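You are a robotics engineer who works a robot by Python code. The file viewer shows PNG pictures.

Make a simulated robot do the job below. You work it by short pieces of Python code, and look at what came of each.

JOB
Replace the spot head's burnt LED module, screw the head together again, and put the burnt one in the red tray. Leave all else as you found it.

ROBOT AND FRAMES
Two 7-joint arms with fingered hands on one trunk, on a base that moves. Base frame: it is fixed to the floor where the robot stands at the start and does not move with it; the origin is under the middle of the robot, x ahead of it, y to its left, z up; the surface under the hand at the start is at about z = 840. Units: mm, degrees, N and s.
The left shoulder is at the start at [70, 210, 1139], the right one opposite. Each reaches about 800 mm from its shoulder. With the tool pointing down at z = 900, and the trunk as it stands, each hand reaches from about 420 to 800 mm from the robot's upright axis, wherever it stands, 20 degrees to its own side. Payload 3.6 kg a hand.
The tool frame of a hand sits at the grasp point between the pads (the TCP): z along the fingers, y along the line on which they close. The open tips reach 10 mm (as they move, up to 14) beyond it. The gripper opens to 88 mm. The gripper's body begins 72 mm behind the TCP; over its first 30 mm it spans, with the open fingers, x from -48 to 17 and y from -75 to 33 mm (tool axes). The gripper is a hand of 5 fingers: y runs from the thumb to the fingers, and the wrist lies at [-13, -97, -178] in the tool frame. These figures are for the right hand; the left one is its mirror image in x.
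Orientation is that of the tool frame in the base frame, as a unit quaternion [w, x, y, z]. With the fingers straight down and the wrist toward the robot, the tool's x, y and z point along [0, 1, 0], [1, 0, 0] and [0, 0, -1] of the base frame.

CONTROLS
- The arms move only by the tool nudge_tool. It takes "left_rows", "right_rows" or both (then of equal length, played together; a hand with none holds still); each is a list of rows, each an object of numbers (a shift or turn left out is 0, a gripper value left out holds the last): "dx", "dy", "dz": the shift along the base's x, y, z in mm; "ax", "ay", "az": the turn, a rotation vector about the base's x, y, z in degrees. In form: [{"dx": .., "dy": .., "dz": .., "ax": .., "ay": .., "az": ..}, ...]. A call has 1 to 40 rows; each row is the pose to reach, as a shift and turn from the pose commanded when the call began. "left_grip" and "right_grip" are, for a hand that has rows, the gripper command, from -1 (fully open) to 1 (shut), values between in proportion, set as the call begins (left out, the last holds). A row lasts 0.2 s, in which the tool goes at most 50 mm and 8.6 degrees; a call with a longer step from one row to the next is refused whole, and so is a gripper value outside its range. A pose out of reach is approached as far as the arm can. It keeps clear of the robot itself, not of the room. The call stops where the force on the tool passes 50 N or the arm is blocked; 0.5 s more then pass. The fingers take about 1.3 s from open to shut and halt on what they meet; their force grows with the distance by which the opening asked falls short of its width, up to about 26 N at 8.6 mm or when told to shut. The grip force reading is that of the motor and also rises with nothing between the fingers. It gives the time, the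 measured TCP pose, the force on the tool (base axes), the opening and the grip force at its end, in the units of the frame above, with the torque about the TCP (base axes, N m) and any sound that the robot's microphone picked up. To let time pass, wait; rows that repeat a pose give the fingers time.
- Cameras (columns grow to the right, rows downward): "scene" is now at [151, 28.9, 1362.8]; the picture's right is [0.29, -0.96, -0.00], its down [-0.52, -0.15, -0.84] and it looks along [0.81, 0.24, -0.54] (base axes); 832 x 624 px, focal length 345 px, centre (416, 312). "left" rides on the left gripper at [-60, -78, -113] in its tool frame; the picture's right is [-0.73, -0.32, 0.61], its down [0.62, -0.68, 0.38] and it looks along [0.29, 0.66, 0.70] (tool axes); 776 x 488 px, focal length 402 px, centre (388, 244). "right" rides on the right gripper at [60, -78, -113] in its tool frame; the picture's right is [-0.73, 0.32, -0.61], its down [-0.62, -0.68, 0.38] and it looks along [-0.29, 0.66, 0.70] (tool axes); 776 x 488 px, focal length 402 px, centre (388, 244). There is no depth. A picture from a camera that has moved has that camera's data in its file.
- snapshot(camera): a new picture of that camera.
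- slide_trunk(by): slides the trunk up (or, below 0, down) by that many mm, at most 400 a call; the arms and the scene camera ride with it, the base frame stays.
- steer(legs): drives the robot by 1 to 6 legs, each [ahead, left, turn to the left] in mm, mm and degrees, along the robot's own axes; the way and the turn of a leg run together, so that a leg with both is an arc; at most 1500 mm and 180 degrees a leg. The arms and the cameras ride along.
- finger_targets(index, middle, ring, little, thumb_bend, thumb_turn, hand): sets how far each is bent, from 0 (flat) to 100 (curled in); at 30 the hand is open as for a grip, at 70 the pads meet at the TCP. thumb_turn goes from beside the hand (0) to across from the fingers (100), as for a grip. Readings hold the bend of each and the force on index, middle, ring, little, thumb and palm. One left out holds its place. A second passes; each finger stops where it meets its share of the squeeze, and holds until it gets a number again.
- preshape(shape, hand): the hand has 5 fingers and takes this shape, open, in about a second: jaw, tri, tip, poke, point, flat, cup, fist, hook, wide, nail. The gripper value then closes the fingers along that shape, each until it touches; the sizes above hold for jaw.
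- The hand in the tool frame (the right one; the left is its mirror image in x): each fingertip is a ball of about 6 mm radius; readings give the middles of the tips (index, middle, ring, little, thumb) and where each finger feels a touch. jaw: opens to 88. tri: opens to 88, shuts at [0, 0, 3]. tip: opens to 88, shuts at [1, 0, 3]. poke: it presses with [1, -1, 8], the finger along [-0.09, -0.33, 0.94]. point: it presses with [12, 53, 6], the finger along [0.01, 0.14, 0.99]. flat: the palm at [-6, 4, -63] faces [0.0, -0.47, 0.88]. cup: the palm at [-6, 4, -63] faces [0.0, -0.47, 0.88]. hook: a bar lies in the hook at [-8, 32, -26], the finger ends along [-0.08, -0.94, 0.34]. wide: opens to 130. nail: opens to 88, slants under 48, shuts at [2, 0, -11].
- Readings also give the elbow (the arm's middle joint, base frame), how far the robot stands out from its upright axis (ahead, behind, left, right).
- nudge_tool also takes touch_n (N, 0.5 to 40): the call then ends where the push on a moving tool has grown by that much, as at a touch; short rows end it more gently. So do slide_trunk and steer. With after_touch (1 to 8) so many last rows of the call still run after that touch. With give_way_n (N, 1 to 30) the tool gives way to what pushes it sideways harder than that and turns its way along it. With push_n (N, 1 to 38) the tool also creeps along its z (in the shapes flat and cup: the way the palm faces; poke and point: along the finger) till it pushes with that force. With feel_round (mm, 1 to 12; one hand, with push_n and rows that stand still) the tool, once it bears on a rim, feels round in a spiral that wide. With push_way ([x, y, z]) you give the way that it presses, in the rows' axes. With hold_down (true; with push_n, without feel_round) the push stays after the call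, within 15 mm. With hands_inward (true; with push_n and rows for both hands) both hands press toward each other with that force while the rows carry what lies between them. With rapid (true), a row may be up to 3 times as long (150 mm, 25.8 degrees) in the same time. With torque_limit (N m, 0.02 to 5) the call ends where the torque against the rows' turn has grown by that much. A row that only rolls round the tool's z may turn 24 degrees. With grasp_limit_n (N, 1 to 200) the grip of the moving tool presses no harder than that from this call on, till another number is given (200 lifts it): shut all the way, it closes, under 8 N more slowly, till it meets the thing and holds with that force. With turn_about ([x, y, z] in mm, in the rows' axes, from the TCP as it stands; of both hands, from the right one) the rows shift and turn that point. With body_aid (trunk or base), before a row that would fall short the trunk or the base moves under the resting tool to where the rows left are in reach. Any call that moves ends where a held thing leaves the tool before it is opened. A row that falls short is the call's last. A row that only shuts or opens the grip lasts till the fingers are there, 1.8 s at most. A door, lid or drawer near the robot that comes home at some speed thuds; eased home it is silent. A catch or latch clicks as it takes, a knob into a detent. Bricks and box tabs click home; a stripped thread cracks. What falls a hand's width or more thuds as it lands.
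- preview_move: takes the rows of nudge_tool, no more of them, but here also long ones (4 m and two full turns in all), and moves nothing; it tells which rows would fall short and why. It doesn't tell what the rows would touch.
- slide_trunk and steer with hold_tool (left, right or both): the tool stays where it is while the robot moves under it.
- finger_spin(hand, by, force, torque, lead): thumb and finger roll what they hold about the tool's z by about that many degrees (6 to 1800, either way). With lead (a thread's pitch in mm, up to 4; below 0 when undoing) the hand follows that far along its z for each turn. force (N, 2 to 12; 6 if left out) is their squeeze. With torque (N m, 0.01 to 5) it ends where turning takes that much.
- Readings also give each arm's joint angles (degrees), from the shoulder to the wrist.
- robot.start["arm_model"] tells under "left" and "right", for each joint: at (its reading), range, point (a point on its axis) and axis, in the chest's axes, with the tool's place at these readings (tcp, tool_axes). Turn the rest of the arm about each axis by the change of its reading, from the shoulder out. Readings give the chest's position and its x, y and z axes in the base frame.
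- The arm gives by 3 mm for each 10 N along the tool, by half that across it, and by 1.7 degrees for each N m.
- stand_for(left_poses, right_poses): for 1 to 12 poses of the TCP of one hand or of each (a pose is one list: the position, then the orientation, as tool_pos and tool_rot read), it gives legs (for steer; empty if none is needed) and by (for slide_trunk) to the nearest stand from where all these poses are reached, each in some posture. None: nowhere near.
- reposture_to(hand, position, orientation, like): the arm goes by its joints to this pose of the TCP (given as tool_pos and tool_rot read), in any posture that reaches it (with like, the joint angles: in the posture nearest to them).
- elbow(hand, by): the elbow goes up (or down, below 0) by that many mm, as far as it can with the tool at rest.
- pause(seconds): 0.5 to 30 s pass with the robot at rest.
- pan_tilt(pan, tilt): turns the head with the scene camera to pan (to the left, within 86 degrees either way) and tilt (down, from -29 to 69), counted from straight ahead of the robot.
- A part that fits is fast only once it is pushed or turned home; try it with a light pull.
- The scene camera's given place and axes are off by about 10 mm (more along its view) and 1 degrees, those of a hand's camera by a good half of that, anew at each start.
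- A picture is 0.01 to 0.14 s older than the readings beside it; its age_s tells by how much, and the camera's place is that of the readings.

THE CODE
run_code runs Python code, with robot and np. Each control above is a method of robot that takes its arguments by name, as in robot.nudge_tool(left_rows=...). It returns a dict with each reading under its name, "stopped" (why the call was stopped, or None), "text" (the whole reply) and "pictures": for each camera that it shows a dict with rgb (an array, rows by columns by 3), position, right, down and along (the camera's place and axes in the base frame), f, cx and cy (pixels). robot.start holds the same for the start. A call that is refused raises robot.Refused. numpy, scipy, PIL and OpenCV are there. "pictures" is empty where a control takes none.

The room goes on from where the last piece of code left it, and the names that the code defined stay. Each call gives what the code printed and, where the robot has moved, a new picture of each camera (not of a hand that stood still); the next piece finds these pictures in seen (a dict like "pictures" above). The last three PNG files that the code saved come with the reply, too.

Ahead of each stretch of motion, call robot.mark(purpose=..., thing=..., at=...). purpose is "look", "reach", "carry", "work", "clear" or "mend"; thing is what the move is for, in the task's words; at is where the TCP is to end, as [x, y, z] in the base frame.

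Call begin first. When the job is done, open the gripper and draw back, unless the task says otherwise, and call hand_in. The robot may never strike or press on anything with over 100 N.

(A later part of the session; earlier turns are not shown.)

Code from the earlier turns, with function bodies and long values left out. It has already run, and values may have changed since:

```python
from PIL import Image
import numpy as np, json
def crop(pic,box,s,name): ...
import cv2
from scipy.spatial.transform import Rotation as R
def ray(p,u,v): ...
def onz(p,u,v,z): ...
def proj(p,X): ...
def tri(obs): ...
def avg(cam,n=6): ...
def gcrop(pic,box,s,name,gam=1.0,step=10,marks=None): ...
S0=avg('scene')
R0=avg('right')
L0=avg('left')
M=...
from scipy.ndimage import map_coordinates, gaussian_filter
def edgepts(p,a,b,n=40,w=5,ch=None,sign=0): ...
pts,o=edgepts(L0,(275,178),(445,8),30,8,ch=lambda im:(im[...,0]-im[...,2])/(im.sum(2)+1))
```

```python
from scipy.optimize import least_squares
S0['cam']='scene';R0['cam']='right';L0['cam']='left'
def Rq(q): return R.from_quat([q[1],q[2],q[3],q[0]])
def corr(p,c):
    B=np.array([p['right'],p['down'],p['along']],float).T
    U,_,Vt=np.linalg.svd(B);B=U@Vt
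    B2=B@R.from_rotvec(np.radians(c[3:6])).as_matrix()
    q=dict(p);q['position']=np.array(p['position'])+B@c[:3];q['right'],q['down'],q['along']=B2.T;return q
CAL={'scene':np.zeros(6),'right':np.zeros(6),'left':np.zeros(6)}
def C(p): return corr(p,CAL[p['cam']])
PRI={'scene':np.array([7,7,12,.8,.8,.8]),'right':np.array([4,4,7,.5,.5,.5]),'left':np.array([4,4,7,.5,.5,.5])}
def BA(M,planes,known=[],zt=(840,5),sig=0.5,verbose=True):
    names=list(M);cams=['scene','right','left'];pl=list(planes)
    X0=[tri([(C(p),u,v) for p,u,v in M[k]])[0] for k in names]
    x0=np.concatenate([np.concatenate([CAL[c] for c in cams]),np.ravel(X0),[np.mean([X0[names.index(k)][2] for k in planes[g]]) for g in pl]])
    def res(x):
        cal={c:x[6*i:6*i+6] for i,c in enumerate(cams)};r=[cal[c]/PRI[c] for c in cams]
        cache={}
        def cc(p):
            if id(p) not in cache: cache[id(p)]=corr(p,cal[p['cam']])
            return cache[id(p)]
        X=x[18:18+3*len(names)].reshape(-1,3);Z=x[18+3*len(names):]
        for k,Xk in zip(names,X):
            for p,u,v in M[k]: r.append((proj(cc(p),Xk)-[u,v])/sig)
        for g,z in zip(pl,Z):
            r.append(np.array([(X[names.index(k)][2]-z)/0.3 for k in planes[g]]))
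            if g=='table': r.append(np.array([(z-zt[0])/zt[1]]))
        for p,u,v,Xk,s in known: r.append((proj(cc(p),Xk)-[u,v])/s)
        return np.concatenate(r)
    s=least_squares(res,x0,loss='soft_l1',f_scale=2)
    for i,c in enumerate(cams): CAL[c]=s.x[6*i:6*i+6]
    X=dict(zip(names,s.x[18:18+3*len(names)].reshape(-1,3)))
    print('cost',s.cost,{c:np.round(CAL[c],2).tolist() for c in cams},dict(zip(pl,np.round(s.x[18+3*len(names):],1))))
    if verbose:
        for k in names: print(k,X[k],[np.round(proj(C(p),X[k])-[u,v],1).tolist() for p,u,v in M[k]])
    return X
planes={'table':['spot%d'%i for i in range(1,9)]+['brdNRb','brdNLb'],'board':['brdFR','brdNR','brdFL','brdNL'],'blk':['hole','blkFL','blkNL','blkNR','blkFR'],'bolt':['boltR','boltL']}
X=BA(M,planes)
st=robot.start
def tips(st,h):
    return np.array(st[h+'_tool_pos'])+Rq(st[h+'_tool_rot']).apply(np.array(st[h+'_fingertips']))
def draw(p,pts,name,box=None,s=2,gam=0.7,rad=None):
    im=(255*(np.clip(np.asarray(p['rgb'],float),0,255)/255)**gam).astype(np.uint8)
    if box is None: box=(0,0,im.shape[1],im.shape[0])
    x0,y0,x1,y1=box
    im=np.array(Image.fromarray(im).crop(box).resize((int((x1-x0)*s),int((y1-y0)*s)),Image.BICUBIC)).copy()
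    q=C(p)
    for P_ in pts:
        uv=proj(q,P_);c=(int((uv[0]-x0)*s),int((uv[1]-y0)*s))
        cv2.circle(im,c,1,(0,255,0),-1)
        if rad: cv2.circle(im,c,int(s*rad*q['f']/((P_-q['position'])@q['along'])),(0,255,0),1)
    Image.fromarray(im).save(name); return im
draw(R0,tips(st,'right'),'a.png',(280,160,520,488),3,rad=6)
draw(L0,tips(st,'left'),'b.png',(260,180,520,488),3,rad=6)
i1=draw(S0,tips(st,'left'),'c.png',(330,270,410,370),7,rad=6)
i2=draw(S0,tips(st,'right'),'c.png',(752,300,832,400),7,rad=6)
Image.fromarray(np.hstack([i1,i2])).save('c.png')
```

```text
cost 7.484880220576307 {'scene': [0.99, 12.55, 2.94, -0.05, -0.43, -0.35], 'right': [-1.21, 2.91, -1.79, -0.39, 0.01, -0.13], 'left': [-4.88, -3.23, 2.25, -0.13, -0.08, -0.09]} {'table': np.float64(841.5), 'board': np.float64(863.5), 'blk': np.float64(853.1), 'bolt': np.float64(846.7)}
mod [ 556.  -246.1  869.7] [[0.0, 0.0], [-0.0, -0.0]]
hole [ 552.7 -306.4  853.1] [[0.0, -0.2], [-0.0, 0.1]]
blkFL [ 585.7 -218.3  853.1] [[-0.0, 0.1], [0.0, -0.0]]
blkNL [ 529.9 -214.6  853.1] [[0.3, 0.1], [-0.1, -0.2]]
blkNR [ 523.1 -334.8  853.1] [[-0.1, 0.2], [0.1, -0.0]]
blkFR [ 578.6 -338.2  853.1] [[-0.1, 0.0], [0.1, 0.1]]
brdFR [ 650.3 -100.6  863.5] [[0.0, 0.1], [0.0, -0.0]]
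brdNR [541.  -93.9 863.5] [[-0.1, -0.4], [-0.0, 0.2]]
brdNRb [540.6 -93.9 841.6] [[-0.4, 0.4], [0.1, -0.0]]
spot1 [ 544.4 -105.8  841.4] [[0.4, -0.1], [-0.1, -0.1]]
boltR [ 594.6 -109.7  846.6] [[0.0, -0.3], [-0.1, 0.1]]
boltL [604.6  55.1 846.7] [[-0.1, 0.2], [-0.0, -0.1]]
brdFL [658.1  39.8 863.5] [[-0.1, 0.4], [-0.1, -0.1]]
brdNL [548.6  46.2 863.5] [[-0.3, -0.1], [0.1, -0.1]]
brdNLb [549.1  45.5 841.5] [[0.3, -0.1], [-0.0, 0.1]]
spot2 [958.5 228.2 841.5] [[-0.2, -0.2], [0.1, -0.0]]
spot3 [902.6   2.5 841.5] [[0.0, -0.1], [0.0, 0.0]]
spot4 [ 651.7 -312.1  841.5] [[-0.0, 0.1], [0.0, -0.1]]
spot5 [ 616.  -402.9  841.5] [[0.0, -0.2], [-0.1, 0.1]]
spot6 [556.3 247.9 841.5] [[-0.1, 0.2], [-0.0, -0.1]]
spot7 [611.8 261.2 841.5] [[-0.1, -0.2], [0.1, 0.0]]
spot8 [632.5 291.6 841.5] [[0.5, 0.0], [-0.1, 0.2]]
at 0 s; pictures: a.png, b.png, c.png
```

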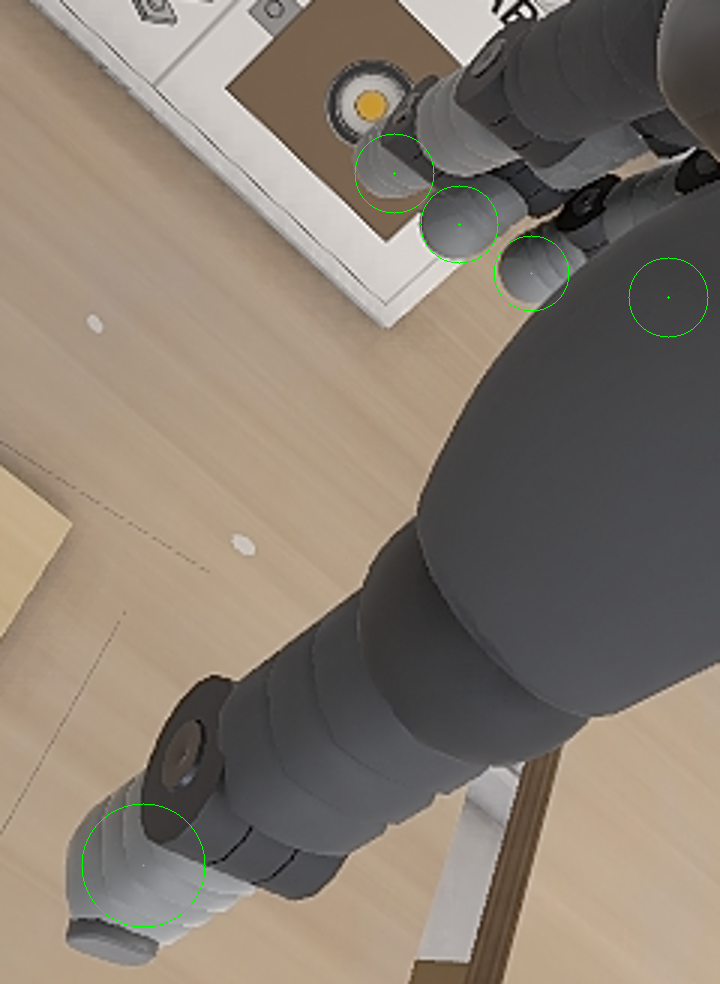

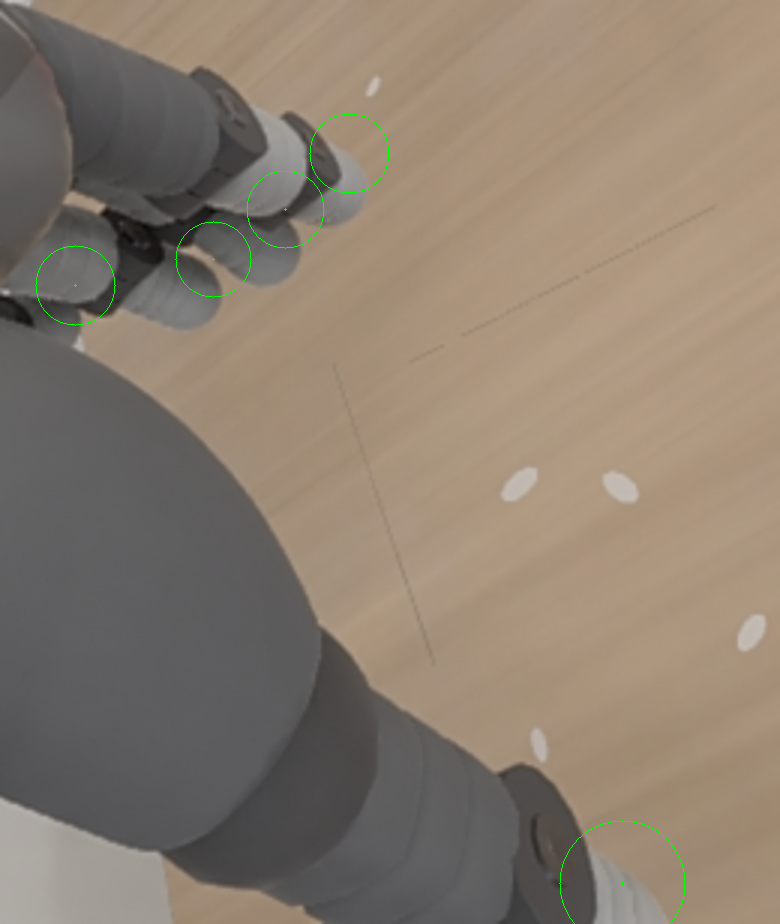

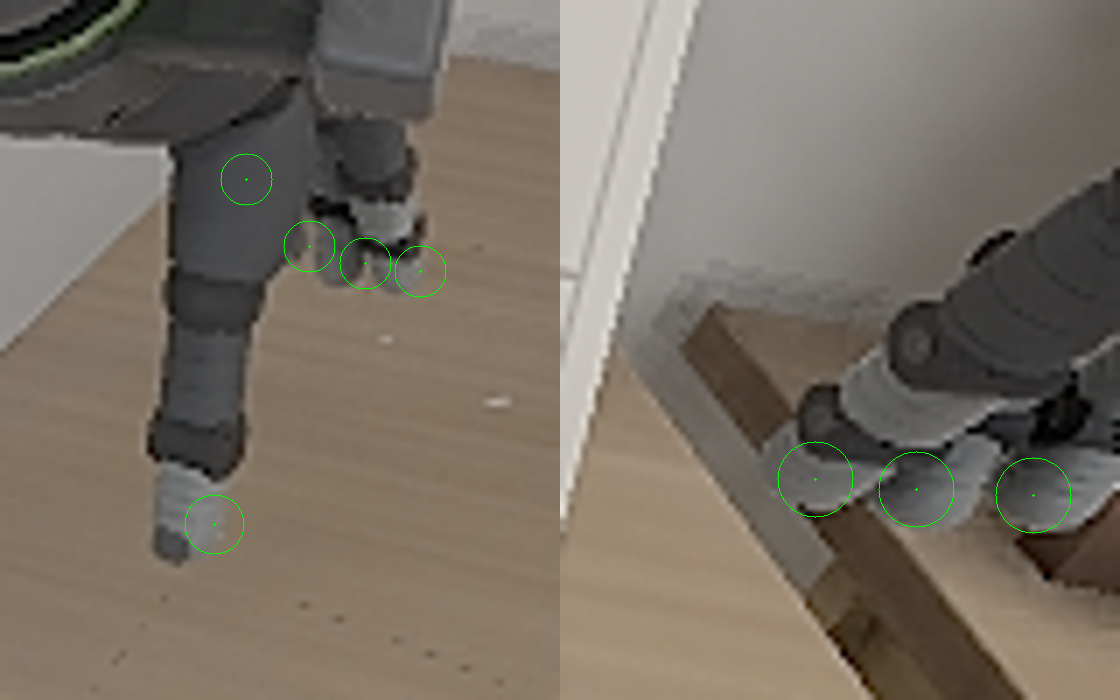

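```python
tr=tips(st,'right');tl=tips(st,'left')
known=[(R0,411,213.3,tr[0],1.5),(R0,432.7,233,tr[1],1.2),(R0,458.3,249,tr[2],1.2),(R0,327,452,tr[4],5),
(L0,368.3,242.3,tl[0],1.5),(L0,347.3,262.7,tl[1],1.2),(L0,321.3,277.3,tl[2],1.2),
(S0,386.4,308.1,tl[0],1),(S0,356.1,344.7,tl[4],1),(S0,787.7,367.4,tr[0],1),(S0,820.1,370.7,tr[2],1)]
X=BA(M,planes,known)
for p,u,v,Xk,s in known: print(p['cam'],proj(C(p),Xk)-[u,v])
cen=np.mean([X[k] for k in planes['board']],0);print(cen)
def circ(c,r,z,n=60):
    a=np.linspace(0,2*np.pi,n,endpoint=False);return np.stack([c[0]+r*np.cos(a),c[1]+r*np.sin(a),z+0*a],1)
o,d=ray(C(S0),528.7,378); 
t=np.linalg.lstsq(d[:2,None],(cen-o)[:2],rcond=None)[0][0];print('top',o+d*t)
ztop=(o+d*t)[2]
pts=np.vstack([circ(cen,28,ztop),circ(cen,28,ztop-50),circ(cen,28,cen[2])])
draw(S0,pts,'a.png',(490,355,560,435),10)
draw(R0,pts,'b.png',(0,0,80,130),7)
draw(L0,pts,'c.png',(706,0,776,150),6)
```

```text
cost 12.214808542131445 {'scene': [5.1, 13.36, 8.42, -0.05, -0.28, -0.26], 'right': [-1.47, 3.85, 2.13, -0.42, 0.23, 0.02], 'left': [-1.57, -8.16, 5.07, -0.08, 0.03, 0.07]} {'table': np.float64(841.0), 'board': np.float64(863.0), 'blk': np.float64(852.9), 'bolt': np.float64(846.2)}
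mod [ 557.7 -248.3  869.4] [[0.0, 0.0], [-0.0, -0.0]]
hole [ 554.2 -308.3  852.9] [[0.0, -0.2], [-0.0, 0.1]]
blkFL [ 587.3 -220.8  852.9] [[-0.0, 0.0], [0.0, -0.0]]
blkNL [ 531.9 -217.   852.9] [[0.3, 0.1], [-0.1, -0.2]]
blkNR [ 524.7 -336.3  852.9] [[-0.1, 0.2], [0.1, -0.0]]
blkFR [ 579.8 -339.9  852.9] [[-0.1, 0.0], [0.1, 0.1]]
brdFR [ 651.9 -104.1  863. ] [[-0.0, 0.1], [0.0, -0.0]]
brdNR [543.3 -97.2 863. ] [[-0.1, -0.3], [-0.0, 0.2]]
brdNRb [543.  -97.2 841.1] [[-0.4, 0.4], [0.1, -0.0]]
spot1 [ 546.7 -109.   841. ] [[0.4, -0.0], [-0.1, -0.1]]
boltR [ 596.6 -113.1  846.2] [[0.0, -0.3], [-0.0, 0.1]]
boltL [607.2  50.6 846.2] [[-0.1, 0.2], [-0.0, -0.0]]
brdFL [660.2  35.3 863. ] [[-0.0, 0.3], [-0.1, -0.1]]
brdNL [551.5  41.9 862.9] [[-0.2, -0.1], [0.1, -0.0]]
brdNLb [551.9  41.2 841.1] [[0.3, -0.1], [-0.0, 0.1]]
spot2 [959.  221.6 841. ] [[-0.2, -0.2], [0.1, -0.0]]
spot3 [902.9  -2.5 841. ] [[0.0, -0.0], [0.0, 0.0]]
spot4 [ 652.9 -314.5  841.1] [[-0.0, 0.1], [0.0, -0.0]]
spot5 [ 617.1 -404.6  841. ] [[0.0, -0.2], [-0.0, 0.1]]
spot6 [559.8 242.5 841.1] [[-0.1, 0.1], [-0.0, -0.1]]
spot7 [614.9 255.6 841. ] [[-0.1, -0.3], [0.1, 0.0]]
spot8 [635.7 285.7 841. ] [[0.5, -0.0], [-0.1, 0.2]]
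right [-0.1  1.7]
right [ 0.6 -0.9]
right [-0.6 -0.1]
right [-1.2  0.5]
left [-0.2  0.2]
left [-0.7 -1.5]
left [1.  0.8]
scene [-0.1  0.2]
scene [-0.2  0.1]
scene [0.5 0.4]
scene [-0.4 -0.5]
[601.7 -31.  863. ]
top [601.7 -31.3 951.8]
at 0 s; pictures: a.png, b.png, c.png
```

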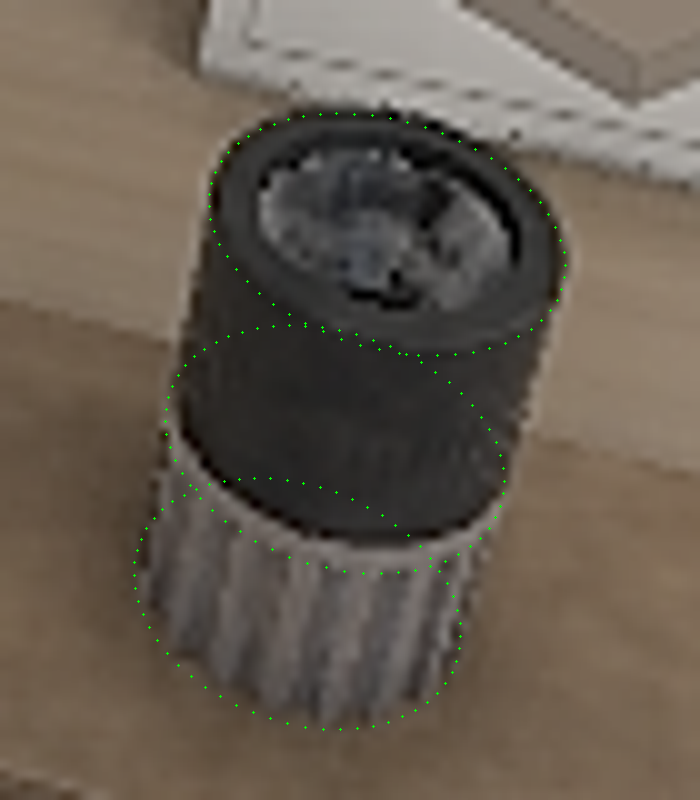

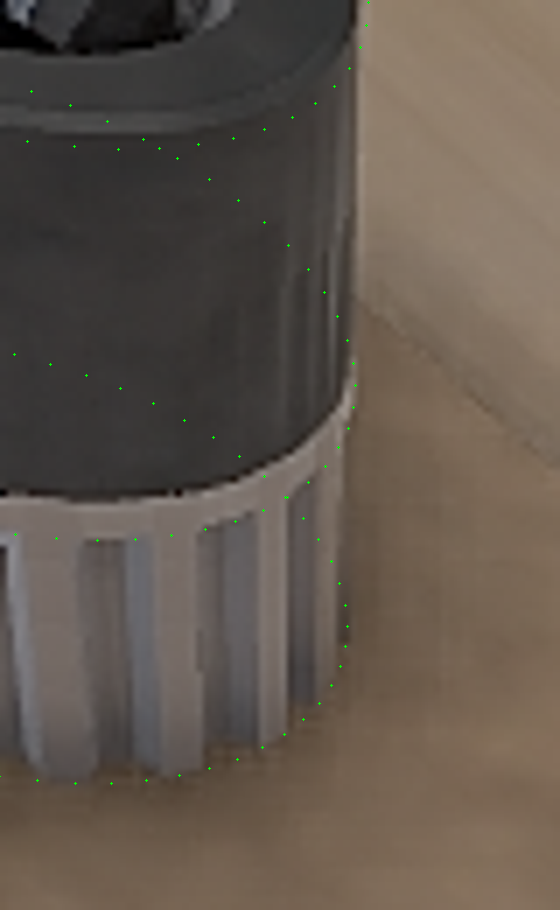

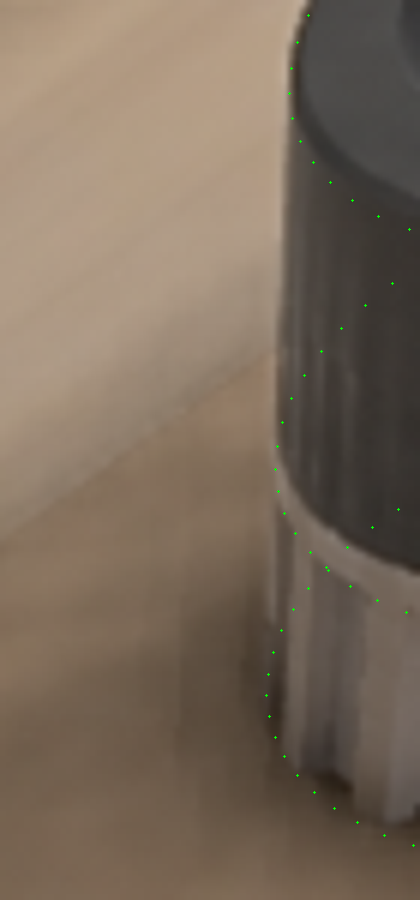

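```python
HC=np.array([601.7,-31.0])
print('table',[onz(C(S0),u,v,841) for u,v in [(236,413),(500,508),(790,612)]])
print('sign',onz(C(S0),510,362,841),onz(C(S0),743,414,841),tri([(C(S0),784,251),(C(R0),608,94)]))
print('tray',[tri([(C(S0),*a),(C(L0),*b)]) for a,b in [((451,291),(380,84)),((498,303),(464,17)),((486,322),(494,70))]])
RD=Rq([0,np.sqrt(.5),np.sqrt(.5),0])
def down(yaw): return R.from_rotvec([0,0,np.radians(yaw)])*RD
def yawof(r): 
    y=r.apply([0,1,0]);return np.degrees(np.arctan2(y[1],y[0]))
last=dict(st)
cmd={h:(np.array(st[h+'_tool_pos'],float),Rq(st[h+'_tool_rot'])) for h in('left','right')}
def row(h,p,r,base=None):
    p0,r0=cmd[h] if base is None else base
    d=np.array(p,float)-p0;a=np.degrees((r*r0.inv()).as_rotvec())
    return dict(dx=float(d[0]),dy=float(d[1]),dz=float(d[2]),ax=float(a[0]),ay=float(a[1]),az=float(a[2]))
for sgn in(1,-1):
    rows=[row('right',[*HC,1000],down(0)),row('right',[*HC,935],down(0))]+[row('right',[*HC,935],down(sgn*a)) for a in range(10,180,10)]
    print(robot.preview_move(right_rows=rows)['text'])
```

```text
table [array([472.7, 471.6, 841. ]), array([439.9, -15. , 841. ]), array([ 418. , -346.1,  841. ])]
sign [767.8  -5.8 841. ] [ 745.4 -430.2  841. ] (array([ 883.5, -429.5, 1108.5]), [0.2, 0.2])
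tray [(array([1001.9,  178.4,  864.2]), [0.2, 0.2]), (array([961.8,  43.6, 869.9]), [1.7, 1.7]), (array([852.7,  65.5, 869.4]), [8.5, 8.5])]
right hand would fall short: row 1, 2, 3, 4, 5, 6, 7, 8, 9, 10, 11, 12, 13, 14, 15, 16, 17, 18, 19 (row 1: joint 1, 2 at its end (1 is at the shoulder); short by 75.0 mm and 0.0 degrees; no clear posture reaches the last pose from here; it does with the base 200.0 mm ahead and 0.0 to the left; with body_aid the robot looks for a place from which the rows are in reach)
right fingertips at the last pose, as now bent (base frame): [[551.0, -28.0, 933.0], [553.0, -14.0, 932.0], [555.0, -1.0, 935.0], [560.0, 12.0, 951.0], [650.0, -41.0, 934.0]]
right hand would fall short: row 1, 2, 3, 4, 5, 6, 7, 8, 9, 10, 11, 12, 13, 14, 15, 16, 17, 18, 19 (row 1: joint 1, 2 at its end (1 is at the shoulder); short by 75.0 mm and 0.0 degrees; no clear posture reaches the last pose from here; it does with the base 200.0 mm ahead and 0.0 to the left; it does with the tool turned by [5.0, -30.0, 0.0] degrees about the base axes; with body_aid the robot looks for a place from which the rows are in reach)
right fingertips at the last pose, as now bent (base frame): [[553.0, -45.0, 933.0], [550.0, -32.0, 932.0], [547.0, -18.0, 935.0], [547.0, -5.0, 951.0], [650.0, -23.0, 934.0]]
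at 0 s; pictures: scene
```

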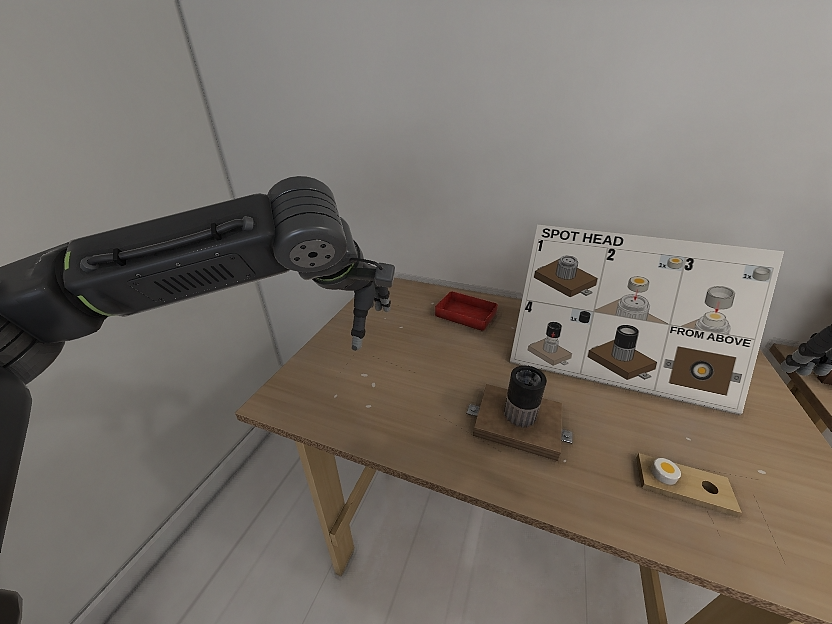

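```python
AM=st['arm_model']
def chest(s): return np.array(s['chest position'],float),np.array(s['chest axes'],float).T
def rotm(a,t):
    K=np.array([[0,-a[2],a[1]],[a[2],0,-a[0]],[-a[1],a[0],0]]);return np.eye(3)+np.sin(t)*K+(1-np.cos(t))*K@K
def fk(h,q,ch=None,full=False):
    m=AM[h];cp,cR=chest(last) if ch is None else ch
    Rm=np.eye(3);t=np.zeros(3);pts=[];axs=[]
    for i in range(7):
        a=np.array(m['axis'][i]);a=a/np.linalg.norm(a);p=np.array(m['point'][i])
        pts.append(cp+cR@(Rm@p+t));axs.append(cR@Rm@a)
        Ri=rotm(a,np.radians(q[i]-m['at'][i]));t=Rm@(p-Ri@p)+t;Rm=Rm@Ri
    P_=cp+cR@(Rm@np.array(m['tcp'])+t);RR=cR@Rm@np.array(m['tool_axes']).T
    return (P_,RR,np.array(pts),np.array(axs)) if full else (P_,RR)
def ik(h,p,r,q0,ch=None,w=0.02,marg=2):
    lo,hi=np.array(AM[h]['range']).T;lo=lo+marg;hi=hi-marg
    Rt=r.as_matrix();q0=np.clip(q0,lo+.01,hi-.01)
    def f(q):
        P_,RR=fk(h,q,ch);return np.concatenate([P_-p,np.degrees(R.from_matrix(RR@Rt.T).as_rotvec())*3,w*(q-q0)])
    def J(q):
        P_,RR,pts,axs=fk(h,q,ch,True)
        return np.vstack([np.cross(axs,P_-pts).T*np.pi/180,axs.T*3,w*np.eye(7)])
    s=least_squares(f,q0,jac=J,bounds=(lo,hi),max_nfev=60);return s.x,np.linalg.norm(s.fun[:6])
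for h in('left','right'): print(fk(h,st[h+'_joint angles'])[0],st[h+'_tool_pos'])
rng=np.random.default_rng(0)
def best(h,p,r,ch=None,n=14):
    lo,hi=np.array(AM[h]['range']).T;out=[]
    for i in range(n):
        q,e=ik(h,np.array(p,float),r,rng.uniform(lo,hi),ch,w=0.003)
        if e<1: out.append((np.min(np.minimum(q-lo,hi-q)),q))
    out.sort(key=lambda a:-a[0]);return out
for h in('right','left'):
  for yw in range(-120,181,30):
    y=yw if h=='right' else -yw
    o=best(h,[*HC,935],down(y))
    print(h,y,len(o),[(round(m),np.round(q).astype(int).tolist()) for m,q in o[:2]])
```

```text
[ 527.   207.6 1062.5] [528.6, 207.3, 1059.4]
[ 489.  -286.6 1098. ] [490.9, -285.3, 1095.8]
right -120 0 []
right -90 0 []
right -60 7 [(2, [112, -8, -136, 64, 101, -79, 123]), (2, [112, -8, -136, 64, -79, 79, -57])]
right -30 6 [(15, [114, 3, -131, 81, 83, -66, 109]), (15, [115, 2, -132, 81, 85, -64, 110])]
right 0 6 [(12, [94, 22, -101, 89, -122, 69, -103]), (4, [84, 22, -86, 89, 49, -77, 70])]
right 30 7 [(35, [101, 25, -111, 88, -104, 44, -137]), (34, [98, 26, -107, 88, -106, 47, -138])]
right 60 8 [(35, [93, 27, -100, 78, 103, -46, -14]), (31, [89, 27, -93, 78, 97, -50, -13])]
right 90 3 [(23, [97, 18, -110, 58, 139, -58, -66]), (15, [88, 20, -91, 58, 120, -66, -59])]
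right 120 0 []
right 150 0 []
right 180 0 []
left 120 0 []
left 90 0 []
left 60 0 []
left 30 4 [(6, [105, -3, -119, 70, 78, -75, 107]), (2, [102, -1, -114, 70, -107, 79, -74])]
left 0 6 [(24, [109, 5, -123, 81, -106, 55, -93]), (17, [114, 2, -130, 81, 80, -49, 88])]
left -30 4 [(33, [98, 16, -107, 82, -107, 48, -134]), (25, [108, 12, -122, 82, 83, -37, 50])]
left -60 7 [(16, [110, 10, -131, 73, -41, 28, 156]), (10, [68, 13, -57, 73, 67, -71, -12])]
left -90 6 [(19, [90, 10, -97, 52, -55, 62, 122]), (4, [75, 7, -61, 52, 90, -77, -52])]
left -120 0 []
left -150 0 []
left -180 0 []
at 0 s; pictures: none, as the robot has not moved
```

```python
cp,cR=chest(st)
def track(h,p,q0,y0,ch,sg,step=5):
    q=np.array(q0,float);y=y0;lo,hi=np.array(AM[h]['range']).T;mid=(lo+hi)/2
    while abs(y-y0)<300:
        qn,e=ik(h,np.array(p,float),down(y+sg*step),q+0.03*(mid-q),ch,w=0.02,marg=4)
        if e>0.7 or np.abs(qn-q).max()>30: break
        q=qn;y+=sg*step
    return y,np.round(q).astype(int).tolist()
for dx in(0,70,140):
  for dz in(-80,0,80):
    ch=(cp+[dx,0,dz],cR)
    q,e=ik('right',np.array([*HC,935]),down(30),np.array([100,25,-108,88,80,-45,45]),ch)
    print(dx,dz,round(e,1),track('right',[*HC,935],q,30,ch,-1),track('right',[*HC,935],q,30,ch,1))
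for dx in(70,140,200):
  for tilt in(0,20,35):
    ch=(cp+[dx,0,0],cR)
    q,e=ik('left',np.array([930,120,875]),R.from_rotvec([0,-np.radians(tilt),0])*down(-10),np.array([100,25,-108,88,80,-45,45]),ch)
    print(dx,tilt,round(e,1),q)
```

```text
0 -80 0.0 (-55, [124, -9, -139, 67, 111, -77, 113]) (105, [106, 9, -121, 43, 159, -77, -84])
0 0 0.0 (-60, [113, -10, -139, 64, 105, -77, 122]) (110, [95, 8, -115, 38, 150, -77, -91])
0 80 0.0 (-65, [101, -12, -140, 56, 100, -77, 128]) (110, [83, 5, -102, 30, 136, -77, -94])
70 -80 0.0 (-65, [134, -10, -141, 82, 120, -77, 129]) (120, [107, 19, -110, 66, 147, -77, -84])
70 0 0.0 (-70, [121, -11, -141, 80, 113, -77, 140]) (130, [100, 15, -117, 61, 149, -77, -99])
70 80 0.0 (-75, [109, -12, -142, 74, 108, -77, 147]) (135, [90, 11, -117, 53, 145, -77, -108])
140 -80 0.0 (-80, [143, -15, -143, 92, 136, -77, 142]) (140, [116, 19, -121, 81, 157, -77, -99])
140 0 0.0 (-85, [128, -14, -141, 91, 126, -77, 156]) (155, [111, 10, -132, 76, 160, -77, -119])
140 80 0.0 (-90, [114, -14, -142, 85, 119, -77, 165]) (165, [101, 5, -134, 69, 155, -77, -130])
70 0 79.4 [ 79.5   0.1 -88.1  11.1  78.9 -28.3   7.3]
70 20 49.7 [ 76.3  -0.1 -86.7  11.1  64.3 -14.7  17.1]
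70 35 36.3 [ 73.   -0.2 -85.1  11.1  -1.5  -5.9  78.7]
140 0 25.3 [ 81.3  -0.2 -94.3  11.2  89.5 -38.2   3.6]
140 20 0.0 [  83.6    9.4 -113.1   34.2   65.4  -20.5   44.5]
140 35 0.0 [ 71.3  16.9 -87.7  47.2   1.6 -24.3  78.3]
200 0 0.0 [  87.4   14.6 -107.2   44.2   84.4  -41.6   27.8]
200 20 0.0 [  82.9   25.3 -103.4   67.    33.6  -35.2   68.5]
200 35 0.0 [ 71.3  28.8 -91.9  73.2  -2.2 -38.4  85.2]
at 0 s; pictures: none, as the robot has not moved
```

```python
qs=np.array(st['right_joint angles'])
tgt=np.array([450,-60,1040.])
for seed in([110,25,-110,105,80,-60,70],[110,25,-110,105,-100,60,-110]):
    q1,e=ik('right',tgt,down(0),np.array(seed,float));print(q1,e)
    for f in np.linspace(0,1,9):
        P_,RR,pts,_=fk('right',qs+(q1-qs)*f,full=True);print('  ',P_,'elbow',pts[3],'wrist',pts[5],'z',np.round(RR[:,2],2).tolist())
```

```text
[ 123.1   32.9 -108.5  126.    74.9  -75.5   95.6] 0.008754435486017065
   [ 489.  -286.6 1098. ] elbow [ 144.6 -449.1 1321.5] wrist [ 391.8 -299.4 1275.7] z [0.0, 0.0, -1.0]
   [ 467.7 -352.8 1093.8] elbow [  92.9 -487.  1275.4] wrist [ 361.6 -371.4 1265.8] z [0.05, 0.17, -0.98]
   [ 456.4 -365.1 1066.8] elbow [  74.8 -510.3 1212.7] wrist [ 347.3 -405.5 1233. ] z [0.08, 0.37, -0.93]
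   [ 461.8 -327.4 1039.9] elbow [  93.8 -517.8 1153.1] wrist [ 356.5 -397.3 1198.7] z [0.06, 0.53, -0.84]
   [ 472.5 -255.1 1028.9] elbow [ 142.6 -509.3 1115.2] wrist [ 379.6 -351.1 1181.7] z [-0.01, 0.63, -0.78]
   [ 473.5 -170.8 1032.6] elbow [ 205.7 -486.2 1111.1] wrist [ 397.8 -278.8 1186.8] z [-0.12, 0.62, -0.78]
   [ 461.4  -98.9 1038.4] elbow [ 264.2 -450.6 1143.4] wrist [ 397.2 -197.1 1203.9] z [-0.18, 0.5, -0.85]
   [ 448.   -58.6 1038.1] elbow [ 300.7 -405.5 1204.9] wrist [ 377.9 -123.5 1217.1] z [-0.15, 0.29, -0.95]
   [ 450.  -60. 1040.] elbow [ 304.3 -354.  1281.6] wrist [ 353.2  -72.6 1217.9] z [-0.0, -0.0, -1.0]
[ 123.1   32.9 -108.5  126.  -105.1   75.5  -84.4] 0.008751515567299827
   [ 489.  -286.6 1098. ] elbow [ 144.6 -449.1 1321.5] wrist [ 391.8 -299.4 1275.7] z [0.0, 0.0, -1.0]
   [ 524.8 -364.7 1145.4] elbow [  92.9 -487.  1275.4] wrist [ 361.6 -371.4 1265.8] z [0.46, -0.2, -0.87]
   [ 541.6 -381.6 1179.8] elbow [  74.8 -510.3 1212.7] wrist [ 347.3 -405.5 1233. ] z [0.81, -0.28, -0.52]
   [ 546.7 -326.9 1206.5] elbow [  93.8 -517.8 1153.1] wrist [ 356.6 -397.3 1198.7] z [0.99, -0.14, -0.03]
   [ 524.1 -214.8 1223.4] elbow [ 142.6 -509.3 1115.2] wrist [ 379.6 -351.1 1181.7] z [0.87, 0.25, 0.42]
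   [ 464.1  -88.1 1207.4] elbow [ 205.7 -486.2 1111.1] wrist [ 397.9 -278.8 1186.8] z [0.39, 0.74, 0.55]
   [ 399.1   -4.4 1140.3] elbow [ 264.2 -450.6 1143.4] wrist [ 397.2 -197.1 1204. ] z [-0.2, 0.97, 0.14]
   [ 388.7   -0.4 1056.2] elbow [ 300.7 -405.5 1204.9] wrist [ 377.9 -123.5 1217.1] z [-0.4, 0.69, -0.61]
   [ 450.  -60. 1040.] elbow [ 304.3 -354.  1281.6] wrist [ 353.2  -72.6 1217.9] z [-0.0, -0.0, -1.0]
at 0 s; pictures: none, as the robot has not moved
```

```python
def qof(r): x,y,z,w=r.as_quat();return [float(w),float(x),float(y),float(z)]
def upd(o,sync=('left','right')):
    global last
    last={**last,**{k:v for k,v in o.items() if k!='pictures'}}
    for h in sync: cmd[h]=(np.array(last[h+'_tool_pos'],float),Rq(last[h+'_tool_rot']))
def show(o,h='right'):
    r=Rq(o[h+'_tool_rot']);z=r.apply([0,0,1])
    print(h,'t',o['time'],'stop',o['stopped'],'pos',o[h+'_tool_pos'],'yaw %.1f'%yawof(r),'tilt',np.round(np.degrees(z[:2]),1),'F',o[h+'_ft_force'],'M',o[h+'_moment'],'w',o[h+'_width'],'ff',o[h+'_finger forces'],'q',o[h+'_joint angles'])
q1,e=ik('right',np.array([452,-50,1030.]),down(0),np.array([112,30,-108,115,75,-65,85.]));print(q1,e)
robot.mark(purpose='reach',thing="the spot head's bezel",at=[602,-50,1030])
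o=robot.reposture_to(hand='right',position=[452,-50,1030],orientation=qof(down(0)),like=[float(a) for a in q1]);upd(o);show(o)
if o['stopped'] is None:
    o=robot.steer(legs=[[150,0,0]]);upd(o);print(o['text'])
    o=robot.pan_tilt(pan=-10,tilt=52);upd(o)
```

```text
[ 120.4   31.  -107.5  125.1   72.9  -76.4   97. ] 0.004415331479325764
right t 4.6 stop None pos [451.3, -51.8, 1030.1] yaw 0.2 tilt [0. 0.] F [0.0, 0.1, 0.5] M [-0.01, -0.03, -0.01] w 87.8 ff [0.1, 0.1, 0.0, 0.1, 0.0, 0.0] q [128.1, 29.0, -114.8, 125.7, 75.8, -69.9, 98.9]
time: 6.8
left_tool_pos: [679.7, 206.8, 1059.2]
left_tool_rot: [0.0, 0.708, 0.706, -0.001]
left_ft_force: [-0.2, -0.4, 1.2]
left_moment: [0.02, 0.01, 0.01]
left_width: 87.7
left_gripper_force: 0.0
left_shape: jaw
left_bend: [30.0, 30.0, 30.0, 30.0, 30.0, 97.0]
left_finger forces: [0.0, 0.0, 0.0, 0.1, 0.1, 0.0]
left_fingertips: [[-4.7, 49.5, 2.1], [9.4, 50.7, 3.2], [23.1, 50.4, 0.8], [36.5, 48.5, -15.6], [0.3, -50.2, 1.0]]
left_joint angles: [101.1, 56.8, -84.6, 114.5, 70.2, -81.1, 58.6]
left_elbow: [412.5, 450.7, 1177.9]
right_tool_pos: [601.9, -50.2, 1030.1]
right_tool_rot: [0.001, 0.707, 0.708, 0.001]
right_ft_force: [0.6, -0.9, -0.5]
right_moment: [0.01, 0.01, 0.0]
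right_width: 87.8
right_gripper_force: 0.1
right_shape: jaw
right_bend: [30.0, 30.0, 30.0, 30.0, 30.0, 97.0]
right_finger forces: [0.0, 0.1, 0.1, 0.1, 0.1, 0.1]
right_fingertips: [[4.5, 48.6, 2.5], [-9.0, 50.1, 2.4], [-22.9, 50.5, 0.3], [-35.9, 48.4, -16.1], [-0.4, -50.2, 1.5]]
right_joint angles: [128.0, 28.9, -114.8, 125.7, 75.8, -69.9, 99.0]
right_elbow: [450.8, -338.1, 1302.4]
trunk travel left (down, up): [-675.0, 265.0]
robot x, y, heading: [151.5, -3.1, -0.2]
stands out: [592.0, 267.0, 518.0, 404.0]
chest position: [152.6, -0.0, 1139.3]
chest axes: [[1.0, -0.0013, -0.0022], [0.0013, 1.0, -0.0006], [0.0022, 0.0006, 1.0]]
head pan, tilt: [16.6, 32.7]
at 8 s; pictures: scene, right, left
```

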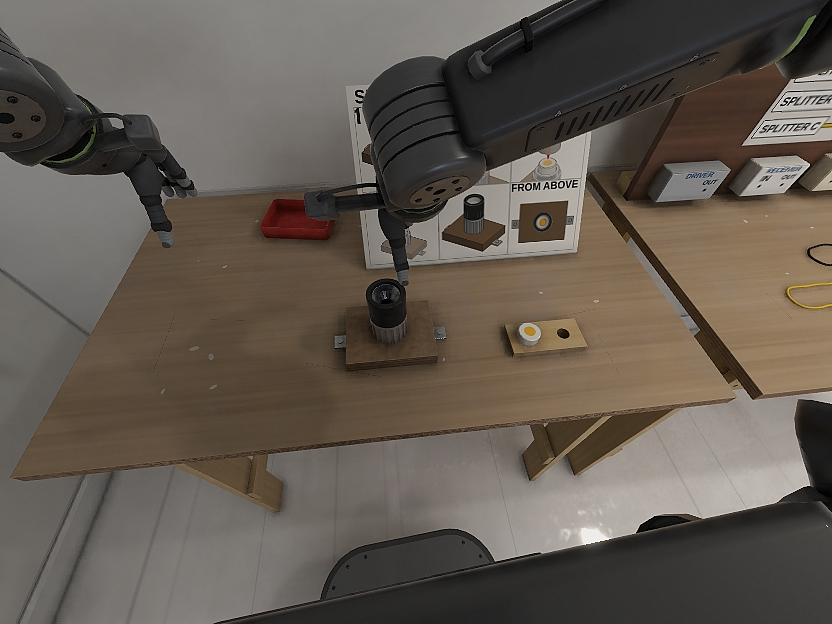

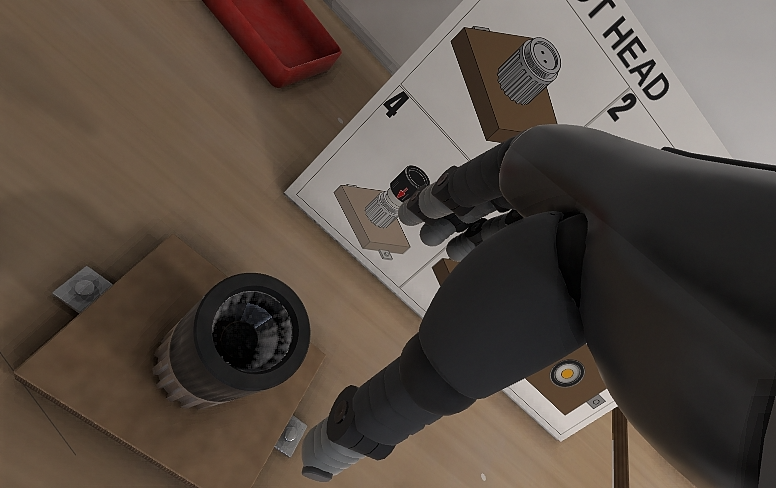

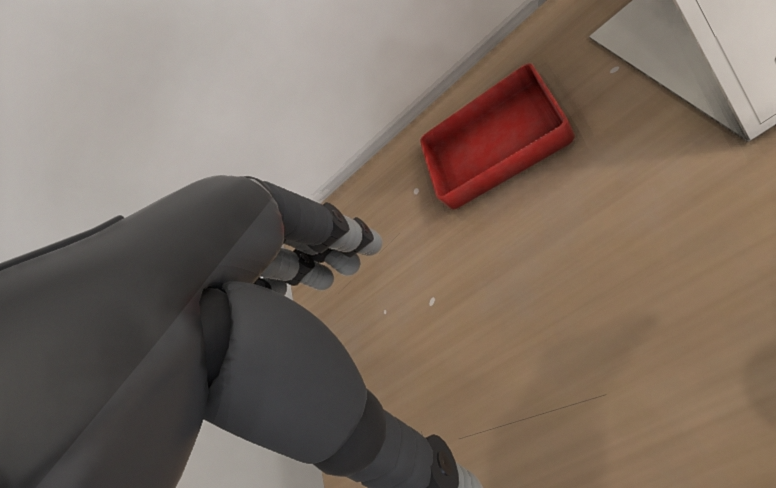

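```python
def snap(cam,n=5):
    p=avg(cam,n);p['cam']=cam;return p
S1=snap('scene');R1=snap('right');L1=snap('left')
def pm(p): return [proj(C(p),X[k]) for k in X]
gcrop(R1,(0,220,340,488),4,'a.png',0.6,20,pm(R1))
gcrop(S1,(325,270,600,380),5,'b.png',0.7,10,pm(S1))
gcrop(L1,(400,20,640,220),5,'c.png',0.7,20,pm(L1))
for k in X: print(k,proj(C(S1),X[k]),proj(C(R1),X[k]),proj(C(L1),X[k]))
```

```text
mod [530.  330.2] [430.5 577.3] [3529.9 -353.1]
hole [563.1 332.6] [468.1 607.2] [4408.1 -656.8]
blkFL [505.  323.8] [400.8 512.3] [2245.1 -111.2]
blkNL [514.2 352.5] [372.2 602. ] [3325.7  -55.4]
blkNR [587.8 345.3] [485.5 670.3] [ 8976.  -1541.2]
blkFR [574.3 317.6] [498.8 581.6] [4007.8 -788.5]
brdFR [428.7 299.6] [325.8 355.1] [1227.8   91.9]
brdNR [437.9 354.1] [238.8 509.1] [1920.9  299.6]
brdNRb [437.2 361.5] [226.2 506.8] [1768.6  321.7]
spot1 [444.  358.4] [245.1 508.2] [1805.4  287.9]
boltR [440.1 330.6] [291.  433.3] [1484.1  171.2]
boltL [340.3 339.3] [ 85.6 287.1] [934.1 384.5]
brdFL [346.6 306.6] [172.7 233.8] [856.9 275.5]
brdNL [345.6 363.1] [ 14.4 372.2] [1161.5  504.6]
brdNLb [348.3 369.8] [ 17.9 378.3] [1121.7  498.5]
spot2 [256.7 219.9] [201.  -56.9] [415.6 192. ]
spot3 [360.4 224.9] [340.2 119.4] [614.5  70.3]
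spot4 [541.1 291.9] [482.6 475.8] [2061.5 -359.9]
spot5 [596.4 300.3] [536.9 556.4] [3565.7 -924.4]
spot6 [212.8 385.5] [-468.4   97.4] [651.3 641. ]
spot7 [210.8 355.4] [-308.5   25.8] [570.3 536.9]
spot8 [193.7 347.2] [-323.6  -36.6] [516.2 520.8]
at 8 s; pictures: a.png, b.png, c.png
```

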